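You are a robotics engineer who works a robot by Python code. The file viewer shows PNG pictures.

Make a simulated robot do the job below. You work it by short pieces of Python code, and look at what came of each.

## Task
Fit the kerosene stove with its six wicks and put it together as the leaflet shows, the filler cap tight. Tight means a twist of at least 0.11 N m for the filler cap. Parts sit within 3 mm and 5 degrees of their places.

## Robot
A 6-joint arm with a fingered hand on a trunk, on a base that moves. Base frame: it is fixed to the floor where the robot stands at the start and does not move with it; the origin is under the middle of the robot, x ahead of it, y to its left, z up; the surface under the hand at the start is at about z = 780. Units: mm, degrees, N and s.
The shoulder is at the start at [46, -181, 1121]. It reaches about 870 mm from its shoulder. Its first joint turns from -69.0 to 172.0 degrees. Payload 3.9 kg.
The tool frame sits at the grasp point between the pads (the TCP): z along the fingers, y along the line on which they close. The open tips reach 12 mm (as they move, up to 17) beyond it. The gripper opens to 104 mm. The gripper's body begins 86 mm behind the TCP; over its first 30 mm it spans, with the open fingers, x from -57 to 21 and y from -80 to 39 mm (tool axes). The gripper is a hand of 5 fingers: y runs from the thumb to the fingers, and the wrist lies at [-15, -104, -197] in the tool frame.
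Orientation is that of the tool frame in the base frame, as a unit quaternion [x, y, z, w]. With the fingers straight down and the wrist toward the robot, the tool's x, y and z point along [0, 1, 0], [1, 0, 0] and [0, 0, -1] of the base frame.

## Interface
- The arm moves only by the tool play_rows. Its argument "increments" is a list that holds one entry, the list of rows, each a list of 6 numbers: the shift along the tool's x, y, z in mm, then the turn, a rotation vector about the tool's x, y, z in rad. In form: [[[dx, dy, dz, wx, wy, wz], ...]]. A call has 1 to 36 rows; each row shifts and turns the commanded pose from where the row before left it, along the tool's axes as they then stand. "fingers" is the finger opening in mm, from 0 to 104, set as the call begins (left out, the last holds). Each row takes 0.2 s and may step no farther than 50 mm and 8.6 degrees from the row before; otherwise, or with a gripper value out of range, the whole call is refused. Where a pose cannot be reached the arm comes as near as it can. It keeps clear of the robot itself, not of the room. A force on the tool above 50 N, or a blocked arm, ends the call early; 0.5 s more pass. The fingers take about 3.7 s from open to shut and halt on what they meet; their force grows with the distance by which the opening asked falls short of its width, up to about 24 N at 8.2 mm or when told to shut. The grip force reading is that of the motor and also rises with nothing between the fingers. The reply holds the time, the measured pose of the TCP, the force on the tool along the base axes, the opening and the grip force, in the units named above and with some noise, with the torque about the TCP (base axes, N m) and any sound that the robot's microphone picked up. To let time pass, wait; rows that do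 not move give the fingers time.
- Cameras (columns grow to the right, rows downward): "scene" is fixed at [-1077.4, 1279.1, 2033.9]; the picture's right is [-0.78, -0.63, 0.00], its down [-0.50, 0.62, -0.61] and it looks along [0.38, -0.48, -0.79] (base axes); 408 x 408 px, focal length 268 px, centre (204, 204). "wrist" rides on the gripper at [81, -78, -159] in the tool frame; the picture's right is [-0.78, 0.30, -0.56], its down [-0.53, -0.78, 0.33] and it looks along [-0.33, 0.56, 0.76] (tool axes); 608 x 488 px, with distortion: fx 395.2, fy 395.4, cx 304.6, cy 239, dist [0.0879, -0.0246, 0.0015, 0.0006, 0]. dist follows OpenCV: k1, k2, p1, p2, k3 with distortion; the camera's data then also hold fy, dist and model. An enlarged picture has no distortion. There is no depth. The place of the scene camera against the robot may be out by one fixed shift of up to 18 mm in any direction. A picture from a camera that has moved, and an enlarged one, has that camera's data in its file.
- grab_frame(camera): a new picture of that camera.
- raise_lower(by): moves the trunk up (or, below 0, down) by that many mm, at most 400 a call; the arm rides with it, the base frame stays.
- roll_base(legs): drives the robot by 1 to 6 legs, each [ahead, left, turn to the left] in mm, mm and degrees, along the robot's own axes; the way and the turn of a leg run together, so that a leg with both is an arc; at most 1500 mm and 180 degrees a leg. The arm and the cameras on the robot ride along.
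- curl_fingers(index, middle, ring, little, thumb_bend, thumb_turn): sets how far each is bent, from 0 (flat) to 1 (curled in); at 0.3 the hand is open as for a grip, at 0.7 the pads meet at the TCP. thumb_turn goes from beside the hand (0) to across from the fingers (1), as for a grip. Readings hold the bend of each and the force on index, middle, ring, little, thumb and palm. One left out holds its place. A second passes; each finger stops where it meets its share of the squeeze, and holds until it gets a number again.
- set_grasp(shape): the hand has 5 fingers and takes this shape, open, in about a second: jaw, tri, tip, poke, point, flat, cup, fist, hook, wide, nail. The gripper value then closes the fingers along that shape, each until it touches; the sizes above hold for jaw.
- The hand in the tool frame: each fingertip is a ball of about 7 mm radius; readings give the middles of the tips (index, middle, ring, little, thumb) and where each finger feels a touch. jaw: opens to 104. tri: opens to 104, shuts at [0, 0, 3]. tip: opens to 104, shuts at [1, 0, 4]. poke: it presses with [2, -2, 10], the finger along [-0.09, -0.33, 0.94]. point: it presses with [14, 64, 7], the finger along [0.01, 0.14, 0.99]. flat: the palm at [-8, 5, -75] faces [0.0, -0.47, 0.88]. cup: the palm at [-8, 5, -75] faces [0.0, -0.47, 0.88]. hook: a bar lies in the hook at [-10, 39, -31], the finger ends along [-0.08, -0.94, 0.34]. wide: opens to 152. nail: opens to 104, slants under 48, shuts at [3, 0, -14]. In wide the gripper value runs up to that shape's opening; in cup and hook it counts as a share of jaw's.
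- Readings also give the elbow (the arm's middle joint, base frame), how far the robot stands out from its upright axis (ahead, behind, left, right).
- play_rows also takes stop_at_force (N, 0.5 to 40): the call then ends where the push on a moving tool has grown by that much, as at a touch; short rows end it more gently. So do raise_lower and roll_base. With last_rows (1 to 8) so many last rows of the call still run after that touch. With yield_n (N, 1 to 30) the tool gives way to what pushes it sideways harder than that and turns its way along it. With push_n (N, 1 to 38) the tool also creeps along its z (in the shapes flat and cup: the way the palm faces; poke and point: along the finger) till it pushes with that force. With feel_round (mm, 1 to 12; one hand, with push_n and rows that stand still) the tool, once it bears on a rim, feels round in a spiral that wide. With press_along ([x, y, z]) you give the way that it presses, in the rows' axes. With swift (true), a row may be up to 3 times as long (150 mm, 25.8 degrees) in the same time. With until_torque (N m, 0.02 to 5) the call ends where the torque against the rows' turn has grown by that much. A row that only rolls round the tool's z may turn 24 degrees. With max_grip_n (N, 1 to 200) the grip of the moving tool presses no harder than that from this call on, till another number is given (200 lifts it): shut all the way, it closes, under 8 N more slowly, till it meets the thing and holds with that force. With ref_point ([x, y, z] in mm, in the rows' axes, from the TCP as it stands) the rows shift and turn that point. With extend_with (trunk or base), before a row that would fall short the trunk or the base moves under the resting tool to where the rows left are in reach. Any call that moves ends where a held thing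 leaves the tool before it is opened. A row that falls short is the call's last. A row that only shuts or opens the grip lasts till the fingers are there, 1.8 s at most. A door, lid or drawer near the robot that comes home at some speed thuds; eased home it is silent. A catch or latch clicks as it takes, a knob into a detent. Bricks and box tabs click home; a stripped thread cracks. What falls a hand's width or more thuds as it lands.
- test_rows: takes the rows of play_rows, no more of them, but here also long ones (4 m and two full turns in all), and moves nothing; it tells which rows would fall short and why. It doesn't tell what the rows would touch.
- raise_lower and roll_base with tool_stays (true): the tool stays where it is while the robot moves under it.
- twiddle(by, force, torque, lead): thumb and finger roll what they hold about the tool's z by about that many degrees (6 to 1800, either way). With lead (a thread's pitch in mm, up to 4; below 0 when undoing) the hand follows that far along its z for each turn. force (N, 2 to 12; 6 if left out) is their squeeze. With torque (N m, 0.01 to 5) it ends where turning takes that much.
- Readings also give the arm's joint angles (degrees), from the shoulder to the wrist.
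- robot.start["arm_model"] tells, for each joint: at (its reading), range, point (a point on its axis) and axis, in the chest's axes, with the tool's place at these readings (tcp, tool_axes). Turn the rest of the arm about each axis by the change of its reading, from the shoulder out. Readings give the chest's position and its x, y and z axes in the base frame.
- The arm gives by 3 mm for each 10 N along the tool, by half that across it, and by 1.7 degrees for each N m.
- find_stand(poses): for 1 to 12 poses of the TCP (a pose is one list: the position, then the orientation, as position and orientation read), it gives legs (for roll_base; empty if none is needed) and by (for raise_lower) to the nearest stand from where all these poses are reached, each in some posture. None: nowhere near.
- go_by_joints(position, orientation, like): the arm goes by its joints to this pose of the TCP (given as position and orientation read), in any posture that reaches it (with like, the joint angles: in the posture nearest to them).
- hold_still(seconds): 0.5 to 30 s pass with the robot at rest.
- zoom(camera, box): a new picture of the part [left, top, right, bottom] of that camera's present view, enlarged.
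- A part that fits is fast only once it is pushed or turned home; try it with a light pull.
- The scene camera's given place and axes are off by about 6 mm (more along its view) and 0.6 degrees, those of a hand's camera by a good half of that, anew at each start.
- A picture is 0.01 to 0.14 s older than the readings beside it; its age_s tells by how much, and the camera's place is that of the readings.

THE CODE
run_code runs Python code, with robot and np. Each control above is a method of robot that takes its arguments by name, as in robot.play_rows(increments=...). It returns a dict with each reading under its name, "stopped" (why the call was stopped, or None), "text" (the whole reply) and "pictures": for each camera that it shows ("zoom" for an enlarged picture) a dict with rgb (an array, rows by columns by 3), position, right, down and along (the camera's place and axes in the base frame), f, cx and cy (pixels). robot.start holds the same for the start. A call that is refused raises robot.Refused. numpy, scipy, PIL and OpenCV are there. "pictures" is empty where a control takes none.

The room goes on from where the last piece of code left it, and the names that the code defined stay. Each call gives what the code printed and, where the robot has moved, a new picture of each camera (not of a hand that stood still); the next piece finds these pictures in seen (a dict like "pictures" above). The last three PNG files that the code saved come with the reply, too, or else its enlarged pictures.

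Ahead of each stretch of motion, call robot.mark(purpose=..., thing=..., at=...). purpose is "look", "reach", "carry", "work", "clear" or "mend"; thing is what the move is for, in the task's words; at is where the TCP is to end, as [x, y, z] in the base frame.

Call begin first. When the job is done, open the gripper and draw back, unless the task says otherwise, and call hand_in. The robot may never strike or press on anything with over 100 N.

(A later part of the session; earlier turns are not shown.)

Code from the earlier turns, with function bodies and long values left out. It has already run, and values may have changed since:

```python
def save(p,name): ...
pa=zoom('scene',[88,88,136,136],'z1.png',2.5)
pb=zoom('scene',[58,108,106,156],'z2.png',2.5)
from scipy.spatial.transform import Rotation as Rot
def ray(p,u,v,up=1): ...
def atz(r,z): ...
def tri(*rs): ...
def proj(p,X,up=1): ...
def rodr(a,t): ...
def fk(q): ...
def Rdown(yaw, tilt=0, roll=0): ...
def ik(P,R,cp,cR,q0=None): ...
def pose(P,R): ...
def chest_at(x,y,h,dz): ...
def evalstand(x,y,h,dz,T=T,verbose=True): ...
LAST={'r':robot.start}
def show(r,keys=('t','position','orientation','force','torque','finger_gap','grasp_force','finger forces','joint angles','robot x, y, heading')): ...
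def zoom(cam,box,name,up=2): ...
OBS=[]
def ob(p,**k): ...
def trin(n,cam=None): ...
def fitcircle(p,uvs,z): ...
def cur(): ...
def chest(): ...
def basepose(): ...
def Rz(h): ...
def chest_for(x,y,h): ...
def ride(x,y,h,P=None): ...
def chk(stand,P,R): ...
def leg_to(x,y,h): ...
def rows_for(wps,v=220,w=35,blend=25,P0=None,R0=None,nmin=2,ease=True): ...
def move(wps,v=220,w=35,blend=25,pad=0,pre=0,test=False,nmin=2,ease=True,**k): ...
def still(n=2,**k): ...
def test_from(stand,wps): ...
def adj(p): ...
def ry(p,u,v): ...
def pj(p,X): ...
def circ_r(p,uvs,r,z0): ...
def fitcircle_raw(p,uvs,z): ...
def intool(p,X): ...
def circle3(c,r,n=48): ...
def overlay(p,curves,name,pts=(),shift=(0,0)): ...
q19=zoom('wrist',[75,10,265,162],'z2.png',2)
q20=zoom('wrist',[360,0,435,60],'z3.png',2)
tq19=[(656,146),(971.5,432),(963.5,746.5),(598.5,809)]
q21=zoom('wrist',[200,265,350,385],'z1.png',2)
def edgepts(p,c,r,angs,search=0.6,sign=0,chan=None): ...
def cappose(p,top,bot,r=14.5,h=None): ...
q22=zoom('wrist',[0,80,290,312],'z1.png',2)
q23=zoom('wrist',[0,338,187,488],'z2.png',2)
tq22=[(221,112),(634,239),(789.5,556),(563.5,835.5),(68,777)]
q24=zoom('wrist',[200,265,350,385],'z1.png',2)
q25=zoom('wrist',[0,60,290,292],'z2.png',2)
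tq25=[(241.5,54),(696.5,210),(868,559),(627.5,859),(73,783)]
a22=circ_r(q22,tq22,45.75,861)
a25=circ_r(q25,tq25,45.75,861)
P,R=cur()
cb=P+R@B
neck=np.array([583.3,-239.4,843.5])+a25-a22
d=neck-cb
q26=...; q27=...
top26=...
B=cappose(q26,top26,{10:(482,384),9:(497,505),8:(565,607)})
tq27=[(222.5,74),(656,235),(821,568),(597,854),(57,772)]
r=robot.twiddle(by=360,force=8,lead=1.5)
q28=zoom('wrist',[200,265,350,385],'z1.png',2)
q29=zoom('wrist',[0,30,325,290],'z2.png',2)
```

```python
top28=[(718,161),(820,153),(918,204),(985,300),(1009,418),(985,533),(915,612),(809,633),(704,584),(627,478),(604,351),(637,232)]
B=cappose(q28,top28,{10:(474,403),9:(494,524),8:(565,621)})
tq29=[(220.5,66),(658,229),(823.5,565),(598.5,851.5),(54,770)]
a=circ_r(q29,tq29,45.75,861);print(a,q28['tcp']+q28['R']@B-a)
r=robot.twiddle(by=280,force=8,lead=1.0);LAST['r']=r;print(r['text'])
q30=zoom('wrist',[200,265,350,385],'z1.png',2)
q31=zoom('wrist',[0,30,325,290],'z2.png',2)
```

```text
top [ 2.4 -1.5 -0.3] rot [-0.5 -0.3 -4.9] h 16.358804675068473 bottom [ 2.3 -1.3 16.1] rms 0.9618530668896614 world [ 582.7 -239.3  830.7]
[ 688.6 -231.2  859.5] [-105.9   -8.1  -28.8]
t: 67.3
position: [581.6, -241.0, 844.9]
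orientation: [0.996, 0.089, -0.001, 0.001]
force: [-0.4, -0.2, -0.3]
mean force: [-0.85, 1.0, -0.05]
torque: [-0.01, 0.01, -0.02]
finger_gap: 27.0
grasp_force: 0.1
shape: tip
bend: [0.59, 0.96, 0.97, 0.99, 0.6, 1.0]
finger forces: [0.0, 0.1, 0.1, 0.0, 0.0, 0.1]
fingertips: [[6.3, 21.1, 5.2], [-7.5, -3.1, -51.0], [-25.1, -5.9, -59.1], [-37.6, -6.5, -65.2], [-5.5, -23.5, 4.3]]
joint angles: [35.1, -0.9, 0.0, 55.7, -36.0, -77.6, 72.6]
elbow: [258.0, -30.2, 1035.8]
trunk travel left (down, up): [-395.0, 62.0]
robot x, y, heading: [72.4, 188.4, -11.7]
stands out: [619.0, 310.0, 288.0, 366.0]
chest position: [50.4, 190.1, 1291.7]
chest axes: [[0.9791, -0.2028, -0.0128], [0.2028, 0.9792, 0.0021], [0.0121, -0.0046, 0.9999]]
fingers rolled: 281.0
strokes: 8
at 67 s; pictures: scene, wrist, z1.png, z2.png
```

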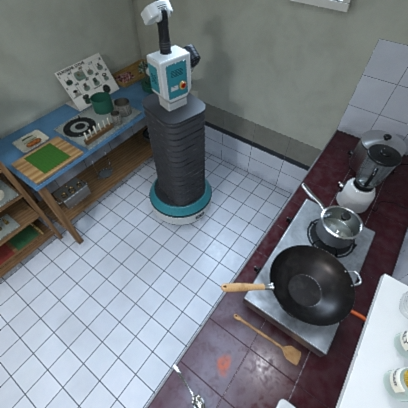

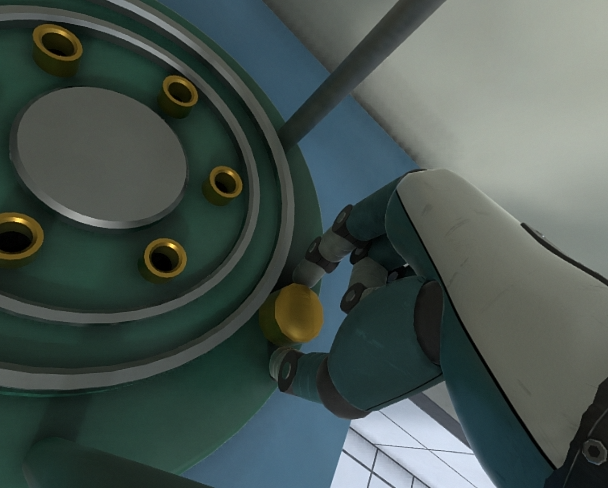

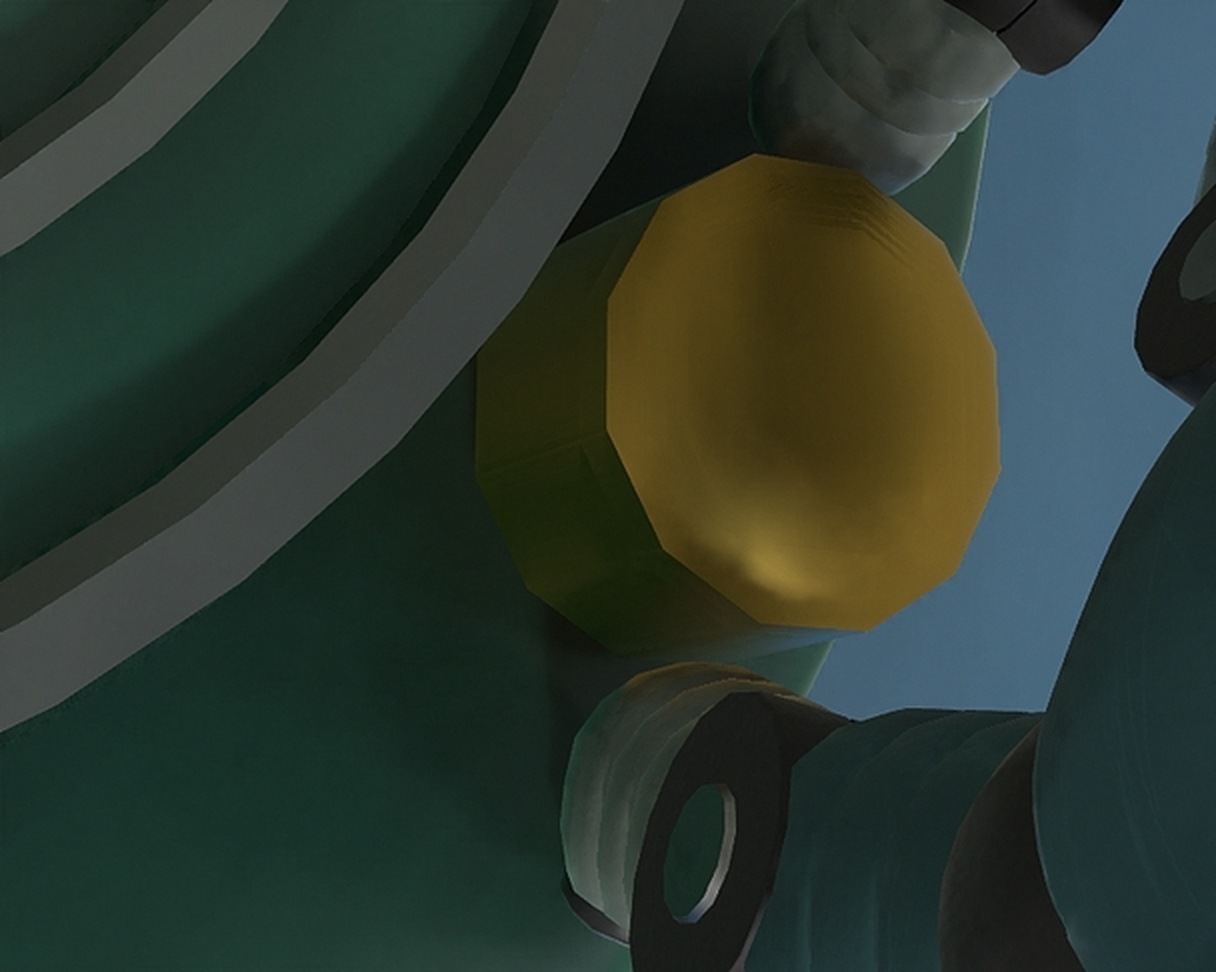

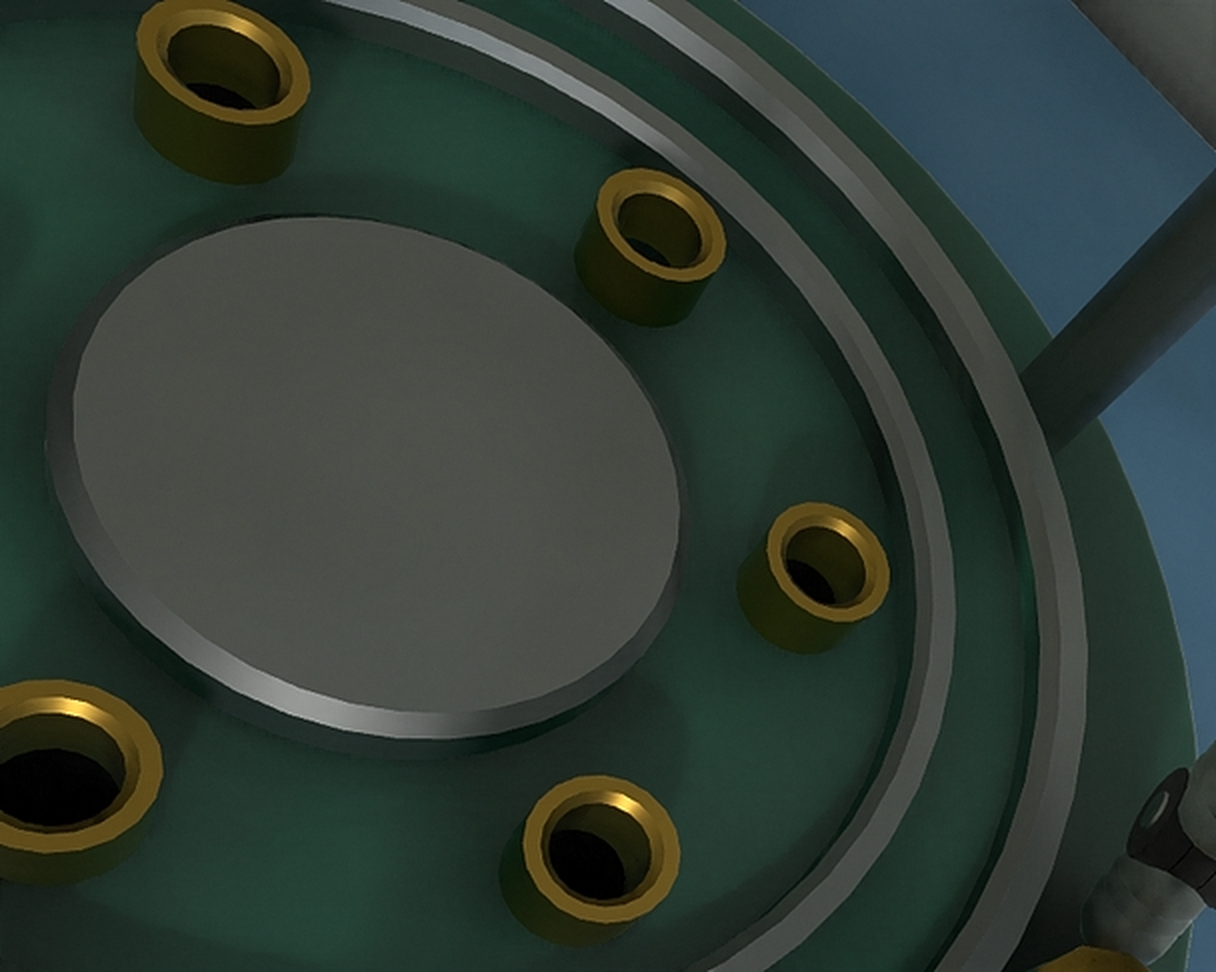

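```python
top30=[(755,153),(858,168),(944,244),(995,353),(1001,469),(956,574),(867,631),(761,623),(663,548),(608,431),(608,301),(662,200)]
B=cappose(q30,top30,{9:(476,472),8:(529,588)})
tq31=[(223,60),(661,225),(828,562),(601.5,848.5),(55,766)]
a=circ_r(q31,tq31,45.75,861);print(a,q30['tcp']+q30['R']@B-a)
# height of the cap's top against the tubes, with its axis held fixed
for qa,qb,tp,tq in [(q26,q27,top26,tq27),(q28,q29,top28,tq29),(q30,q31,top30,tq31)]:
    a=circ_r(qb,tq,45.75,861);uv=[u for u in tp if u]
    c,rr=fitcircle_raw(qa,uv,a[2]-12);print(np.round(c-a[:2],2).tolist(),round(rr,3))
```

```text
top [ 1.3 -1.5 -1.5] rot [-0.3  0.5  7.4] h 15.858069498743049 bottom [ 1.4 -1.4 14.3] rms 1.1838021417381313 world [ 582.7 -239.4  830.5]
[ 688.3 -231.6  860. ] [-105.6   -7.7  -29.4]
[-106.45, -8.85] 14.701
[-105.56, -7.7] 14.532
[-105.0, -6.76] 14.36
at 67 s; pictures: none, as the robot has not moved
```

```python
r=robot.twiddle(by=200,force=8,lead=1.0);LAST['r']=r;print(r['text'])
q32=zoom('wrist',[200,265,350,385],'z1.png',2)
q33=zoom('wrist',[0,30,325,290],'z2.png',2)
```

```text
t: 84.2
position: [580.6, -241.9, 842.8]
orientation: [0.996, 0.088, -0.001, 0.001]
force: [-0.6, -0.3, 0.0]
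mean force: [-1.36, 2.23, 0.02]
torque: [-0.02, 0.0, 0.01]
finger_gap: 29.6
grasp_force: 0.1
shape: tip
bend: [0.6, 0.95, 0.97, 0.98, 0.63, 1.0]
finger forces: [0.0, 0.0, 0.1, 0.0, 0.2, 0.0]
fingertips: [[5.6, 21.2, 3.2], [-7.5, -3.1, -51.0], [-24.9, -5.7, -58.2], [-37.6, -6.5, -65.2], [-7.3, -23.9, 2.6]]
joint angles: [35.2, -0.9, 0.0, 55.6, -36.0, -77.5, 72.7]
elbow: [258.0, -30.2, 1035.8]
trunk travel left (down, up): [-395.0, 62.0]
robot x, y, heading: [72.4, 188.4, -11.7]
stands out: [619.0, 310.0, 288.0, 366.0]
chest position: [50.3, 190.0, 1291.7]
chest axes: [[0.9791, -0.2028, -0.0127], [0.2029, 0.9792, 0.0021], [0.012, -0.0047, 0.9999]]
fingers rolled: 199.0
strokes: 7
at 84 s; pictures: scene, wrist, z1.png, z2.png
```

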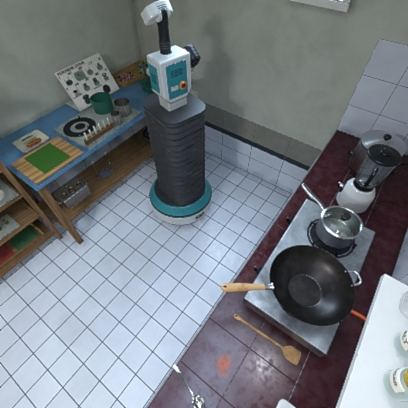

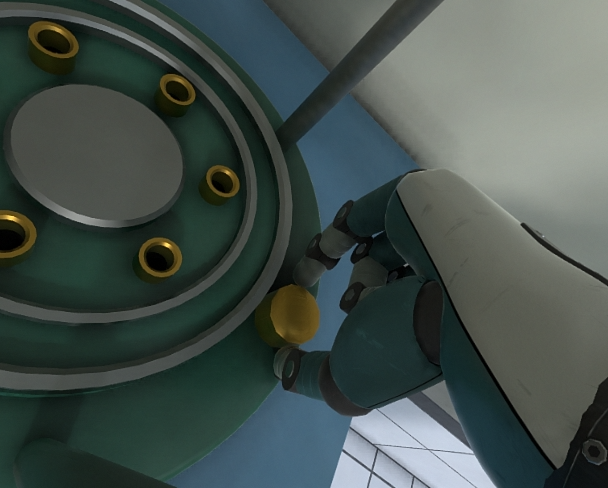

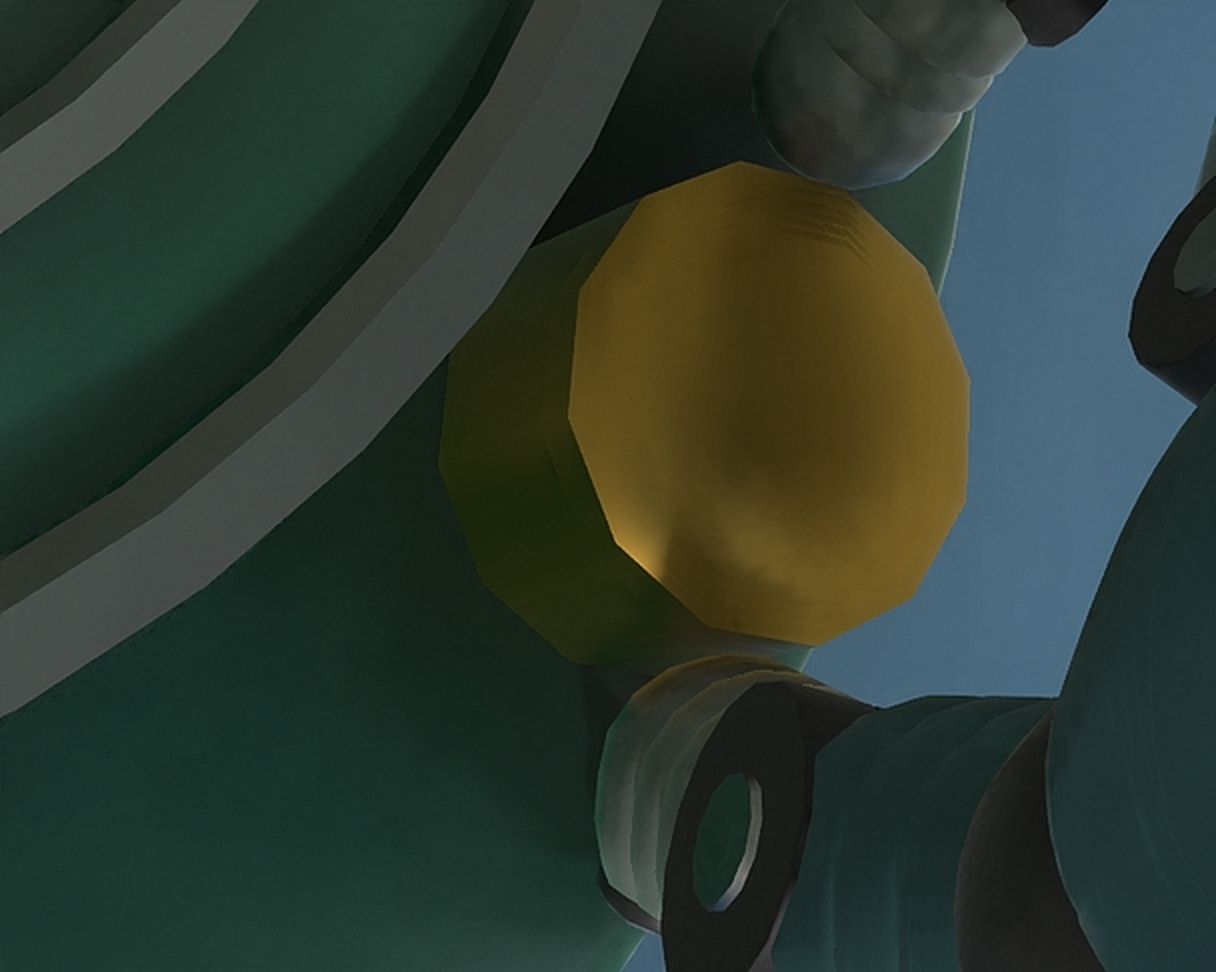

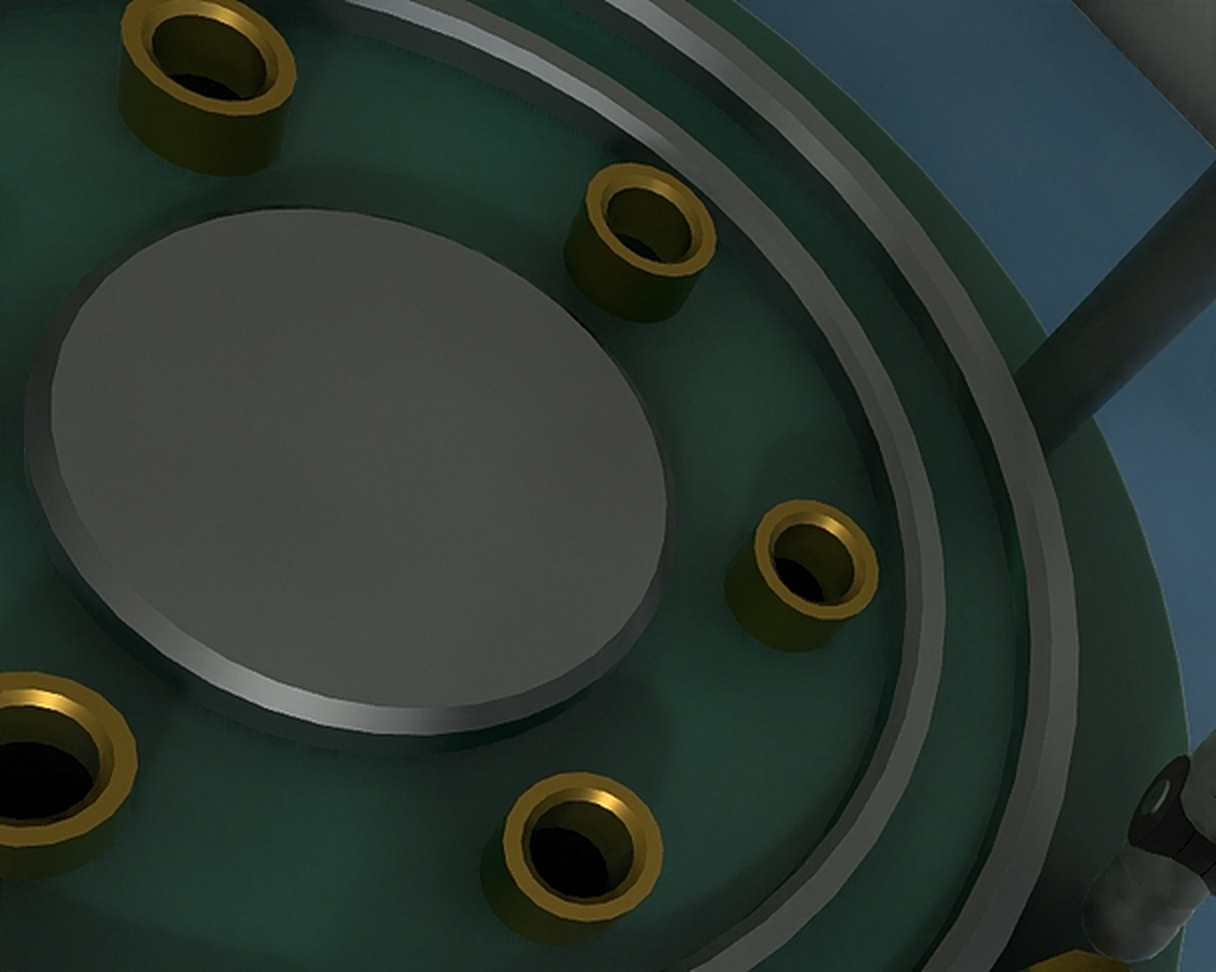

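```python
top32=[(740,161),(843,184),(925,267),(970,381),(965,501),(914,600),(818,647),(709,628),(615,542),(568,418),(579,290),(643,196)]
B=cappose(q32,top32,{9:(439,460),8:(483,582),7:(572,663)})
tq33=[(208.5,50),(651,220),(816.5,559),(583,846.5),(29,759)]
a=circ_r(q33,tq33,45.75,861);print(a,q32['tcp']+q32['R']@B-a)
for qa,qb,tp,tq in [(q30,q31,top30,tq31),(q32,q33,top32,tq33)]:
    a=circ_r(qb,tq,45.75,861);uv=[u for u in tp if u]
    X=np.array([atz(ry(qb,*u),a[2]) for u in tq])-a
    ang=np.degrees(np.arctan2(X[:,1],X[:,0]))
    c,rr=fitcircle_raw(qa,uv,a[2]-12);print(np.round(c-a[:2],2).tolist(),round(rr,3),ang,(ang%60).mean())
print(robot.hold_still(seconds=0.5)['text'])
```

```text
top [ 4.2 -3.9 -2.9] rot [ 0.1  0.7 12.5] h 15.499183016787102 bottom [ 4.4 -3.9 12.6] rms 1.10787936646177 world [ 584.2 -237.3  830.2]
[ 689.4 -231.2  859.1] [-105.1   -6.1  -28.9]
[-105.0, -6.76] 14.36 [ -26.1  -86.2 -146.3  153.7   94.2] 33.85379637734273
[-104.71, -5.31] 14.329 [ -26.6  -86.8 -146.8  153.1   93.8] 33.35837814744502
t: 84.7
position: [580.4, -242.0, 842.8]
orientation: [0.996, 0.088, -0.001, 0.001]
force: [-0.7, 0.2, -0.2]
mean force: [-0.14, 0.65, -0.36]
torque: [0.01, 0.02, 0.01]
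finger_gap: 33.9
grasp_force: 0.1
shape: tip
bend: [0.57, 0.93, 0.95, 0.96, 0.56, 1.0]
finger forces: [0.1, 0.0, 0.1, 0.0, 0.5, 0.1]
fingertips: [[0.5, 24.6, 4.2], [-9.0, -4.0, -47.0], [-25.0, -6.4, -55.6], [-36.2, -8.4, -62.5], [1.2, -25.4, 2.6]]
touch: [-, -, -, -, [2.8, -17.9, 2.4]]
joint angles: [35.1, -0.9, 0.0, 55.6, -36.0, -77.5, 72.7]
elbow: [258.0, -30.2, 1035.8]
trunk travel left (down, up): [-395.0, 62.0]
robot x, y, heading: [72.4, 188.4, -11.7]
stands out: [619.0, 310.0, 288.0, 366.0]
chest position: [50.2, 190.1, 1291.7]
chest axes: [[0.9791, -0.203, -0.0127], [0.203, 0.9792, 0.002], [0.012, -0.0046, 0.9999]]
at 85 s; pictures: scene, wrist
```

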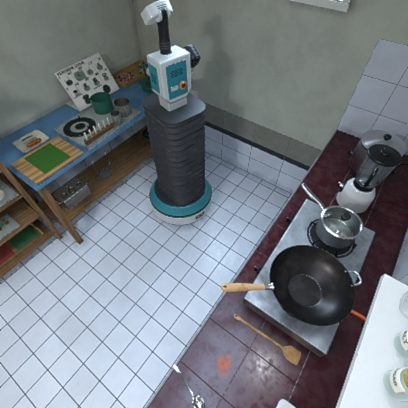

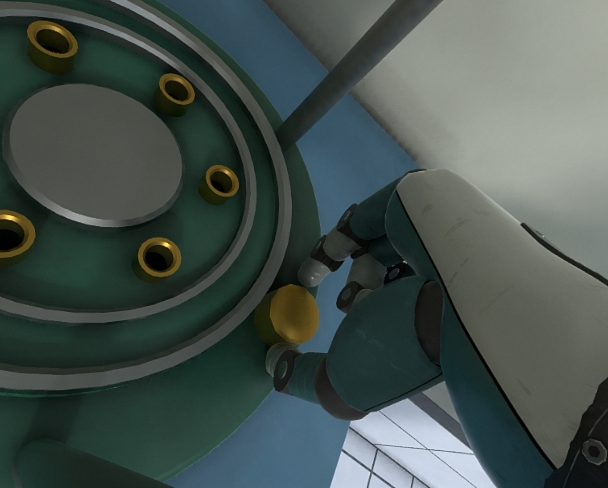

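```python
P,R=cur()
r=move([(P+R@[2.6,-2.6,-1.5],Rdown(-72))],w=20,pad=3,fingers=0,max_grip_n=16)
print(r['fingertips'])
q34=zoom('wrist',[200,265,350,385],'z1.png',2)
r=show(robot.play_rows(increments=[[[0,0,0,0,0,float(np.radians(1.2))]]*16],until_torque=0.17))
print(r['fingertips'],Rot.from_matrix(cur()[1]@Rdown(0).T).as_euler('zyx',degrees=True))
q35=zoom('wrist',[200,265,350,385],'z2.png',2)
q36=zoom('wrist',[0,30,325,290],'z3.png',2)
```

```text
stopped: None | t=86.7 position=[580.6, -239.9, 844.6] orientation=[0.989, 0.151, -0.001, -0.001] force=[-3.4, -4.1, 0.2] torque=[-0.03, 0.0, -0.1] finger_gap=20.5 grasp_force=15.7 finger forces=[16.3, 0.1, 0.0, 0.0, 12.9, 0.0] joint angles=[32.9, -0.4, 0.0, 60.0, -33.5, -75.1, 64.9] robot x, y, heading=[72.3, 188.4, -11.7]
   extra: {'mean force': [-2.99, -3.9, 0.05], 'touch': [[1.2, 11.7, 4.3], None, None, None, [1.1, -14.8, 1.8]], "joints allow a turn about the tool's z of": [40.0, -130.0]}
[[0.6, 15.4, 3.3], [-8.7, -3.5, -56.3], [-24.0, -6.7, -64.4], [-35.7, -7.4, -69.2], [-0.4, -19.9, 2.5]]
stopped: stopped in row 16: the torque grew by the amount asked; the commanded pose is now the measured one | t=92.2 position=[577.3, -239.3, 844.9] orientation=[1.0, 0.001, -0.002, -0.001] force=[-3.9, -0.5, 0.9] torque=[0.03, 0.01, 0.21] finger_gap=19.5 grasp_force=16.4 finger forces=[13.7, 0.0, 0.0, 0.0, 15.6, 0.1] joint angles=[38.4, -1.7, 0.0, 49.9, -38.1, -81.8, 82.7] robot x, y, heading=[72.4, 188.4, -11.7]
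   extra: {'touch': [[1.2, 9.9, 3.9], None, None, None, [3.0, -17.1, 2.5]], "joints allow a turn about the tool's z of": [30.0, -140.0], 'stopped in row 16': 'the torque grew by the amount asked; the commanded pose is now the measured one'}
[[-0.4, 13.9, 4.1], [-8.6, -2.3, -58.6], [-24.8, -3.9, -65.1], [-37.5, -5.7, -70.9], [2.4, -21.7, 3.2]] [-89.9   0.2   0.1]
at 92 s; pictures: scene, wrist, z1.png, z2.png, z3.png
```

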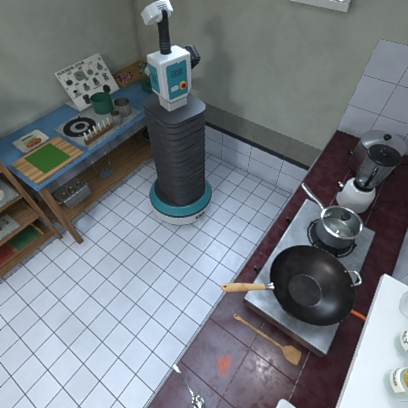

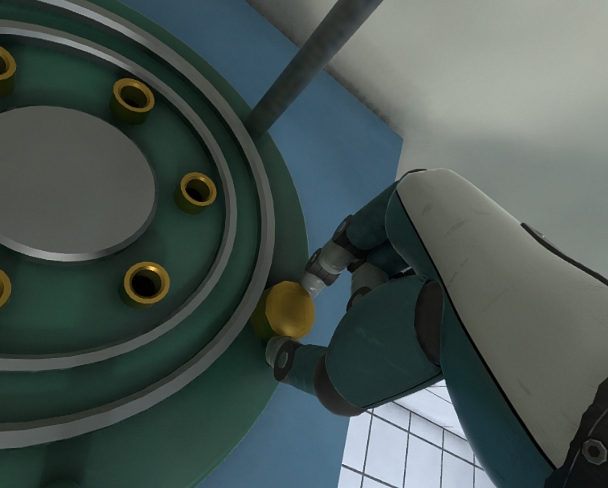

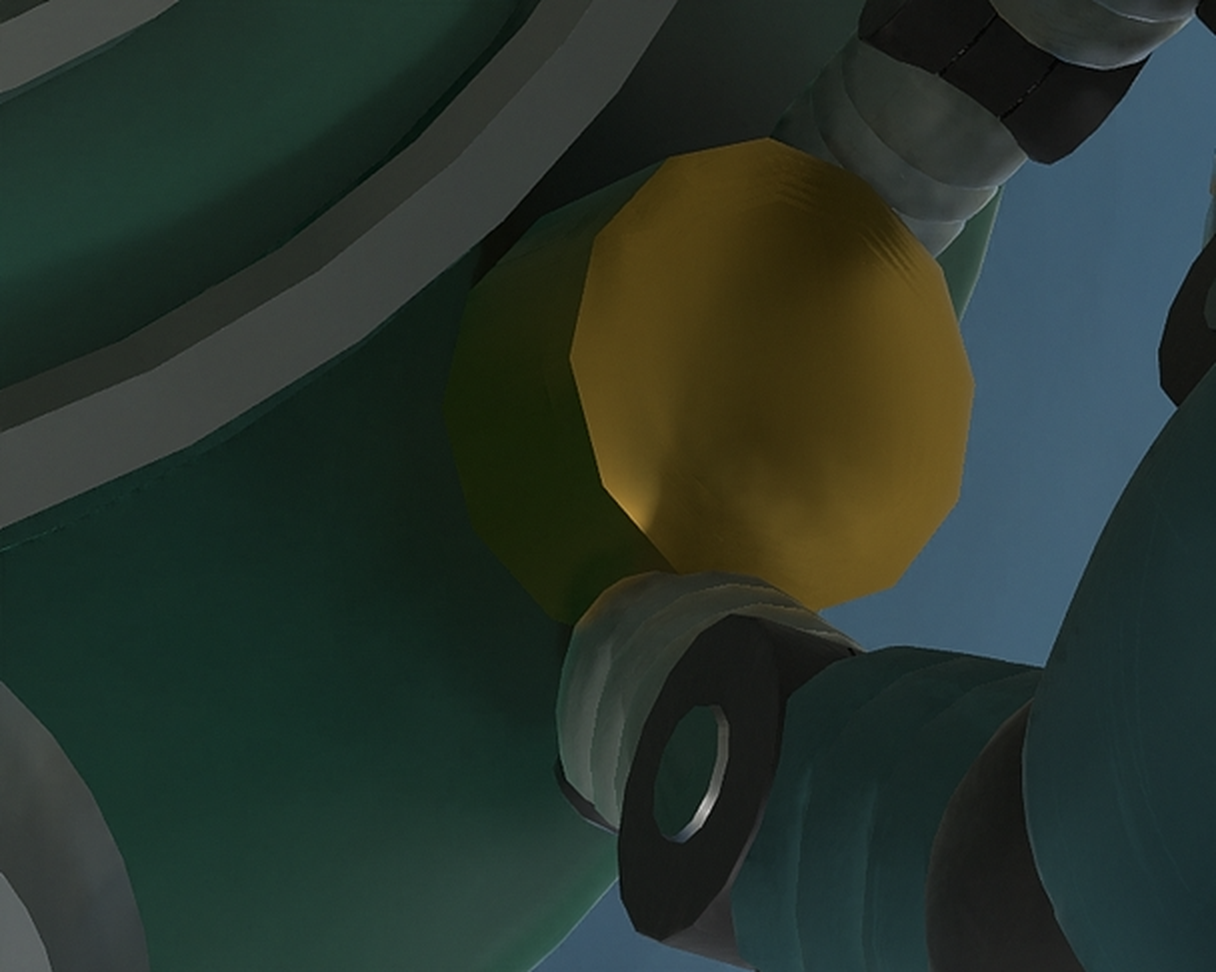

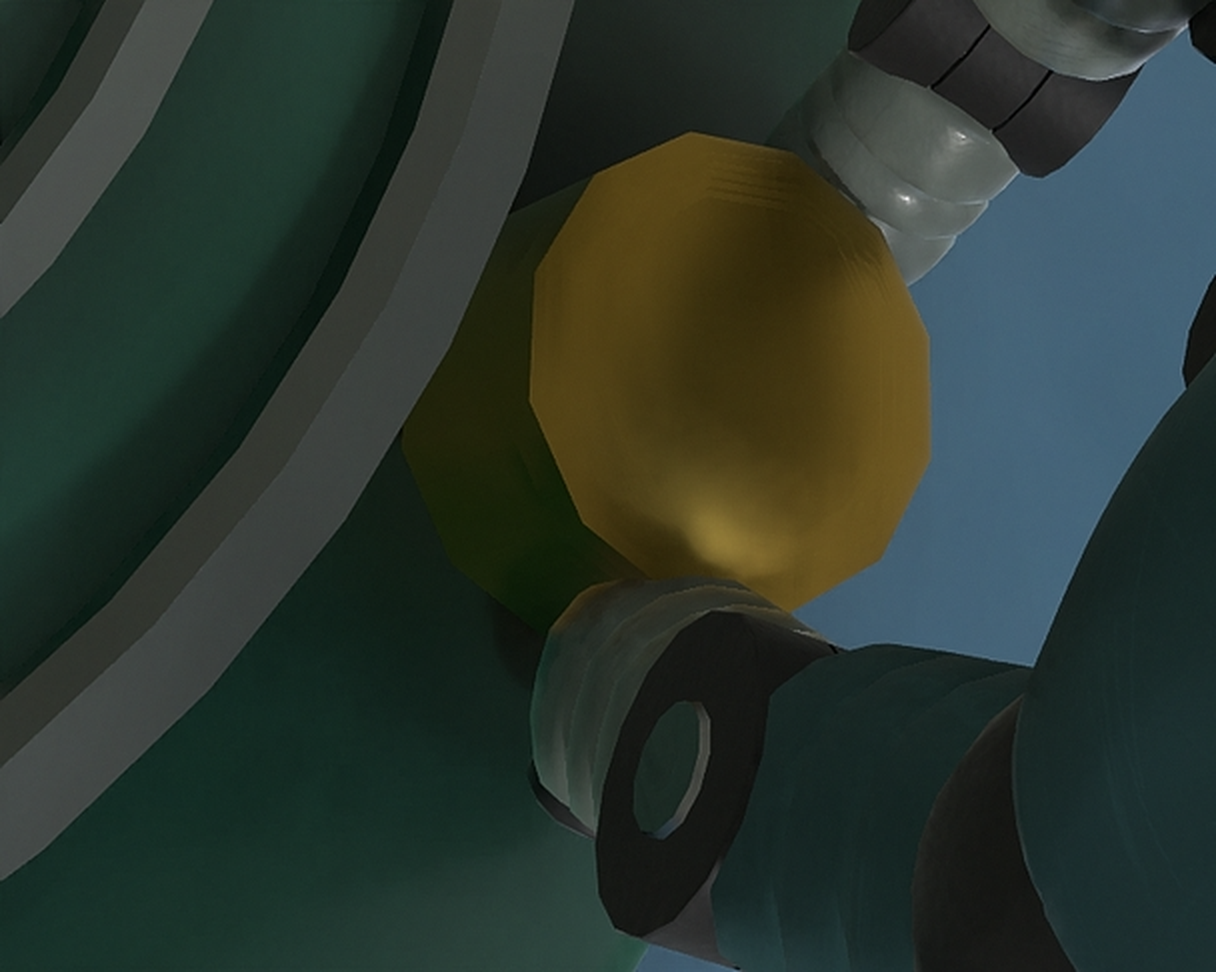

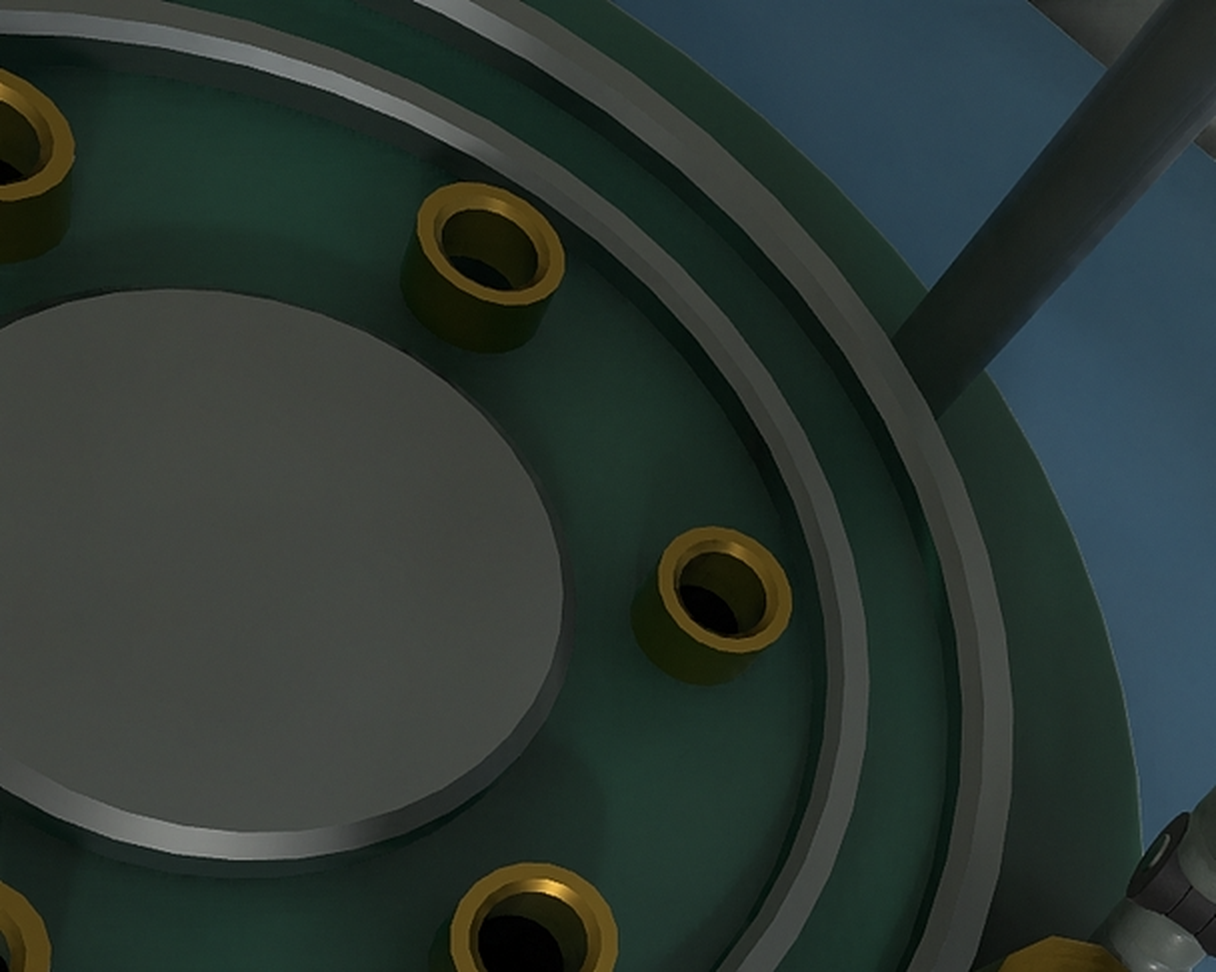

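```python
def vert_z(p,uv,xy):
    o,d=ry(p,*uv);t=(np.array(xy)-o[:2])@d[:2]/(d[:2]@d[:2]);return o+t*d
bc=atz(ry(pb,640,795),785);bt=vert_z(pb,(607,714),bc[:2]);print(bc,bt)
WK=[]
for p,h,tp in [(pa,(454,771),(411,635)),(pb,(1001,408),(953,271)),(pb,(908,471),(858,334)),(pb,(814,536),(761,398)),(pb,(717,601),(663,463)),(pb,(617,668),(561,531))]:
    H=atz(ry(p,*h),bt[2]);Tp=vert_z(p,tp,H[:2]);WK.append(Tp);print(H,Tp);OBS.append((f'w{len(WK)}',p,tp))
def caps(a,b,r1,r2=None,n=6):
    r2=r1 if r2 is None else r2
    return [np.r_[np.array(a)*(1-t)+np.array(b)*t,r1*(1-t)+r2*t] for t in np.linspace(0,1,n)]
BODY=sum([caps((13,28,-85),(2,-52,-129),11,21),caps((-7,30,-83),(-15,-52,-129),11,22),caps((-27,26,-86),(-25,-52,-129),11,22),caps((-47,16,-92),(-36,-52,-129),11,21),caps((-45,0,-88),(-38,-35,-110),13,20),caps((-15,-70,-153),(-15,-104,-197),36,50),caps((88,-86,-170),(20,-80,-168),20,12)],[])
TIPH=np.array(BODY+sum([caps((0,18,4),(6,38,-38),7,9),caps((6,38,-38),(13,28,-85),9,11),caps((-7,30,-83),(-10,30,-35),11,9),caps((-10,30,-35),(-10,5,-30),9,8),caps((-27,26,-86),(-27,24,-42),11,9),caps((-27,24,-42),(-26,0,-38),9,8),caps((-47,16,-92),(-44,16,-55),11,9),caps((-44,16,-55),(-40,-3,-48),9,8),caps((0,-18,3),(6,-36,-50),8,14),caps((6,-36,-50),(5,-25,-100),14,19)],[]))
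SC=np.array([689.5,-231,860.]);SA=3.4
def posts(): return [SC[:2]+103*np.array([np.cos(np.radians(SA+a)),np.sin(np.radians(SA+a))]) for a in (120,0,240)]
def clear_posts(P,R,H=TIPH):
    X=np.array(P)+H[:,:3]@R.T
    return np.array([(np.sqrt(((X[:,:2]-c)**2).sum(1)+np.maximum(X[:,2]-980,0)**2)-H[:,3]-6).min() for c in posts()])
TA={'F':30,'A':-30,'B':-90,'C':-150,'D':150,'E':90}
def tube(n): a=np.radians(SA+TA[n]);return SC+45.75*np.array([np.cos(a),np.sin(a),0])
print(posts())
for n in TA:
    print(n,tube(n))
    for roll in (0,-8,-14):print('  roll',roll,np.array([clear_posts(tube(n)+[0,0,10],Rdown(y,0,roll)).min() for y in range(-40,31,10)]))
```

```text
[491.  636.4 785. ] [490.7 635.8 818.6]
[524.  409.1 818.6] [523.7 408.6 873.3]
[520.4 451.2 818.6] [520.5 451.3 873.9]
[517.2 493.4 818.6] [517.2 493.2 873.8]
[513.5 535.5 818.6] [513.4 535.3 874.1]
[510.6 577.3 818.6] [510.3 576.6 873.9]
[507.6 619.4 818.6] [507.3 618.6 873.5]
[array([ 632.8, -145. ]), array([ 792.3, -224.9]), array([ 643.4, -323.1])]
F [ 727.7 -205.8  860. ]
  roll 0 [16.7 14.2 14.3 17.  19.7 17.5 14.1 12.9]
  roll -8 [13.5 12.9 15.1 19.5 21.9 20.6 20.7 17. ]
  roll -14 [11.6 12.5 15.7 15.7 20.  22.4 20.7 21.1]
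A [ 730.4 -251.5  860. ]
  roll 0 [30.2 25.8 22.3 20.  16.6 14.2 14.4 17.1]
  roll -8 [18.5 14.8 13.1 13.7 13.4 12.9 15.2 19.7]
  roll -14 [10.1  7.2  7.8 10.5 11.6  9.  16.3 21.9]
B [ 692.2 -276.7  860. ]
  roll 0 [ 3.   0.7 -3.6 -9.  -9.8 -7.5 -6.5 -4.7]
  roll -8 [16.2 14.9 11.5  6.6  2.1  0.2 -0.6 -1.3]
  roll -14 [26.  25.6 16.7  8.7 13.2  8.8  6.1  3. ]
C [ 651.3 -256.2  860. ]
  roll 0 [ 5.9  1.3  1.6  3.5  2.9  0.6 -3.7 -9.2]
  roll -8 [13.8 13.1 14.7 16.2 16.2 14.8 11.3  6.4]
  roll -14 [19.1 19.2 21.2 24.4 26.  25.5 22.8 18.4]
D [ 648.6 -210.5  860. ]
  roll 0 [15.6 22.  27.6 31.8 36.2 37.7 37.3 35.3]
  roll -8 [-0.3  6.  11.3 17.5 20.9 23.5 24.4 22.5]
  roll -14 [-10.6  -5.4  -1.3   5.5   9.6  13.1  14.7  13.2]
E [ 686.8 -185.3  860. ]
  roll 0 [-1.9 -2.1  1.7  8.1 15.8 22.1 27.7 31.9]
  roll -8 [-2.  -2.7 -5.5 -5.1 -0.1  6.1 11.5 17.6]
  roll -14 [  0.3  -2.5  -5.2 -10.  -10.5  -5.3  -1.1   5.8]
at 92 s; pictures: none, as the robot has not moved
```

```python
P,R=cur()
wps=[(P+[-2,0,50],None),([522,-205,950],Rdown(-55)),([535,-110,965],Rdown(-14))]
t=move(wps,test=True)
if 'every row' in t['text']:
    robot.mark(purpose='clear',thing='filler cap',at=[535,-110,965])
    r=move(wps,v=140,w=32,pre=3,fingers=40)
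    q37=zoom('wrist',[250,130,510,338],'z1.png',2)
    def stand_for(Pw,h):
        b=basepose();v=Rz(h-b[2])@(cur()[0]-[b[0],b[1],0]);return (Pw[0]-v[0],Pw[1]-v[1],h)
    s=stand_for(WK[0]+[-12,-12,0],45);print(s)
    test_from(s,[(WK[0]+[0,0,50],Rdown(43)),(WK[0]-[0,0,8],None),(WK[0]+[0,0,200],None)])
```

```text
14 every row is in reach
fingertips at the last pose, as now bent (base frame): [[551.0, -113.0, 960.0], [533.0, -117.0, 1023.0], [527.0, -132.0, 1029.0], [522.0, -143.0, 1035.0], [517.0, -102.0, 961.0]]
stopped: None | t=98.1 position=[537.1, -109.8, 965.7] orientation=[0.789, 0.615, 0.0, 0.0] force=[-0.6, -0.1, 0.0] torque=[0.01, 0.0, -0.03] finger_gap=41.6 grasp_force=0.1 finger forces=[0.0, 0.0, 0.1, 0.0, 0.1, 0.0] joint angles=[21.2, -8.1, 0.0, 108.7, -9.3, -91.9, -0.8] robot x, y, heading=[72.4, 188.4, -11.7]
   extra: {"joints allow a turn about the tool's z of": [0.0, -90.0]}
(np.float64(7.293526023113543), np.float64(171.89894998129975), 45)
(np.float64(7.293526023113543), np.float64(171.89894998129975), 45) every row is in reach
at 98 s; pictures: scene, wrist, z1.png
```

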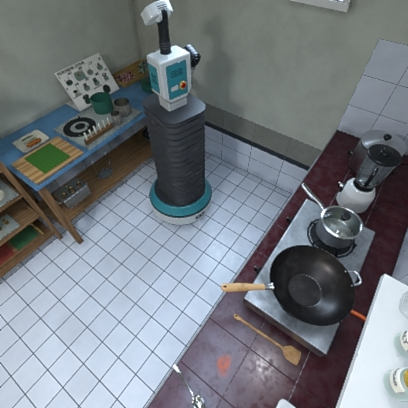

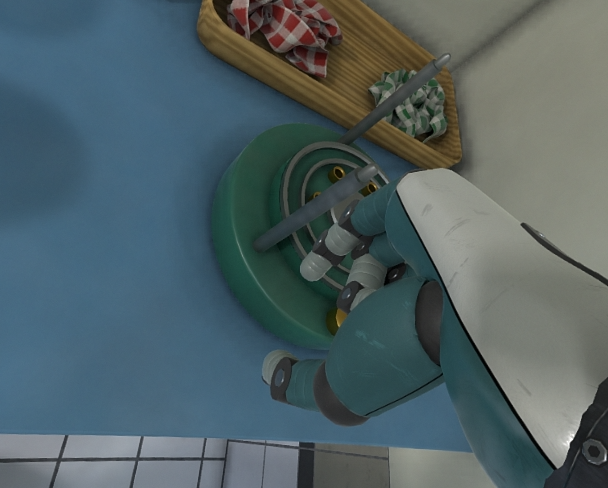

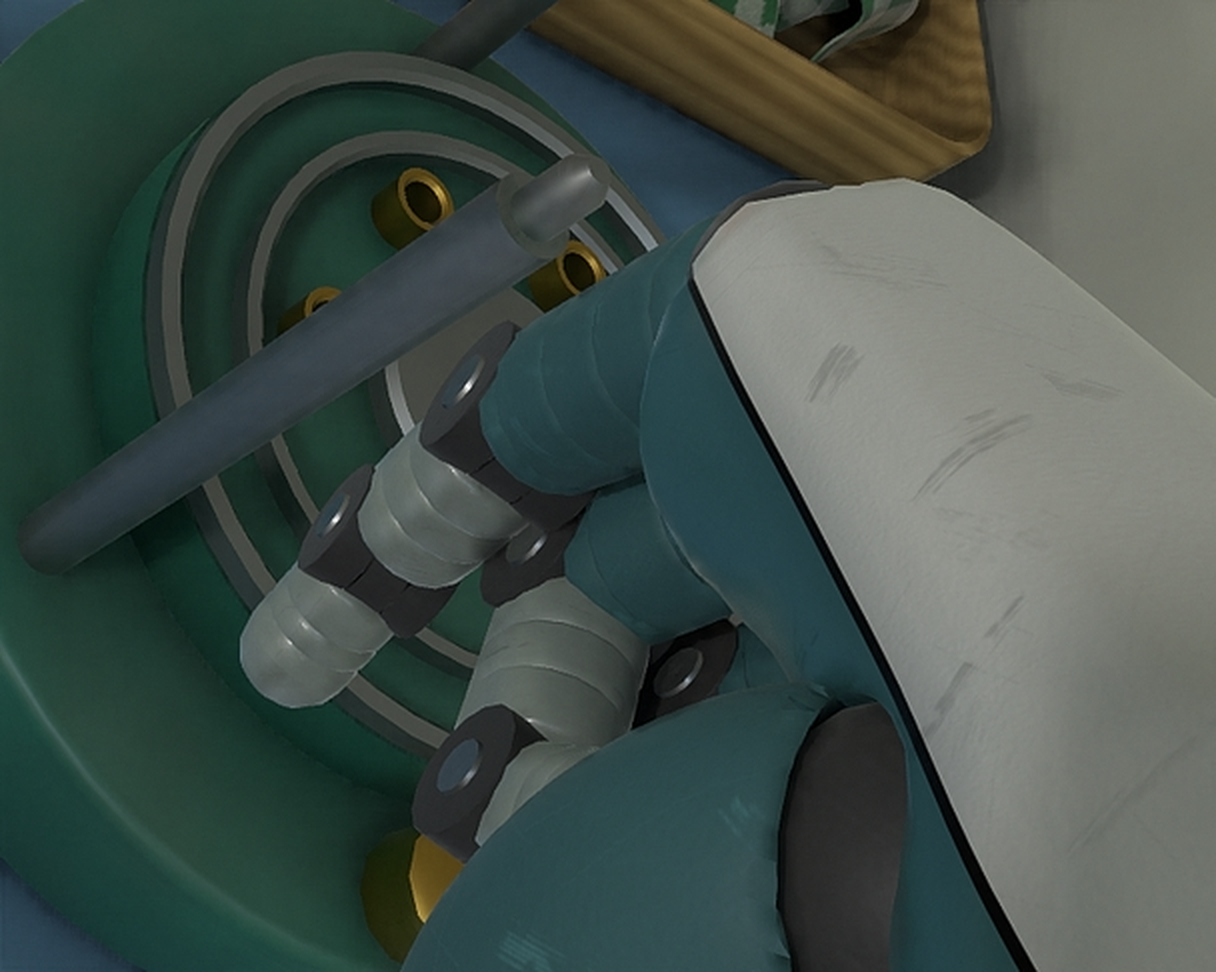

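```python
robot.mark(purpose='reach',thing='wick',at=[524,408,868])
r=show(robot.roll_base(legs=[leg_to(10,185,46)]))
r=move([(WK[0]+[0,0,38],Rdown(44))],v=120,fingers=24,pad=1)
print(r['fingertips'])
w1=zoom('wrist',[190,255,340,375],'z1.png',2)
w2=zoom('scene',[88,95,128,135],'z2.png',2.5)
```

```text
stopped: None | t=101.1 position=[512.9, 413.0, 964.9] orientation=[0.396, 0.918, 0.002, 0.0] force=[0.9, 0.6, 0.6] torque=[0.03, 0.02, 0.03] finger_gap=41.6 grasp_force=0.1 finger forces=[0.0, 0.0, 0.0, 0.0, 0.0, 0.0] joint angles=[21.2, -8.0, 0.0, 108.7, -9.2, -91.9, -0.8] robot x, y, heading=[13.7, 186.4, 45.6]
stopped: None | t=102.6 position=[524.1, 409.2, 912.8] orientation=[0.393, 0.92, -0.001, 0.001] force=[1.0, 0.3, 0.8] torque=[-0.01, 0.0, 0.04] finger_gap=24.0 grasp_force=0.0 finger forces=[0.0, 0.0, 0.1, 0.0, 0.0, 0.1] joint angles=[17.2, -5.0, 0.0, 103.6, -5.9, -83.0, 0.4] robot x, y, heading=[13.7, 186.4, 45.6]
   extra: {"joints allow a turn about the tool's z of": [10.0, -100.0]}
[[0.0, 18.1, 4.0], [-8.4, -4.1, -47.2], [-25.0, -6.8, -55.3], [-36.3, -8.5, -61.6], [-0.5, -21.0, 3.0]]
at 103 s; pictures: scene, wrist, z1.png, z2.png
```

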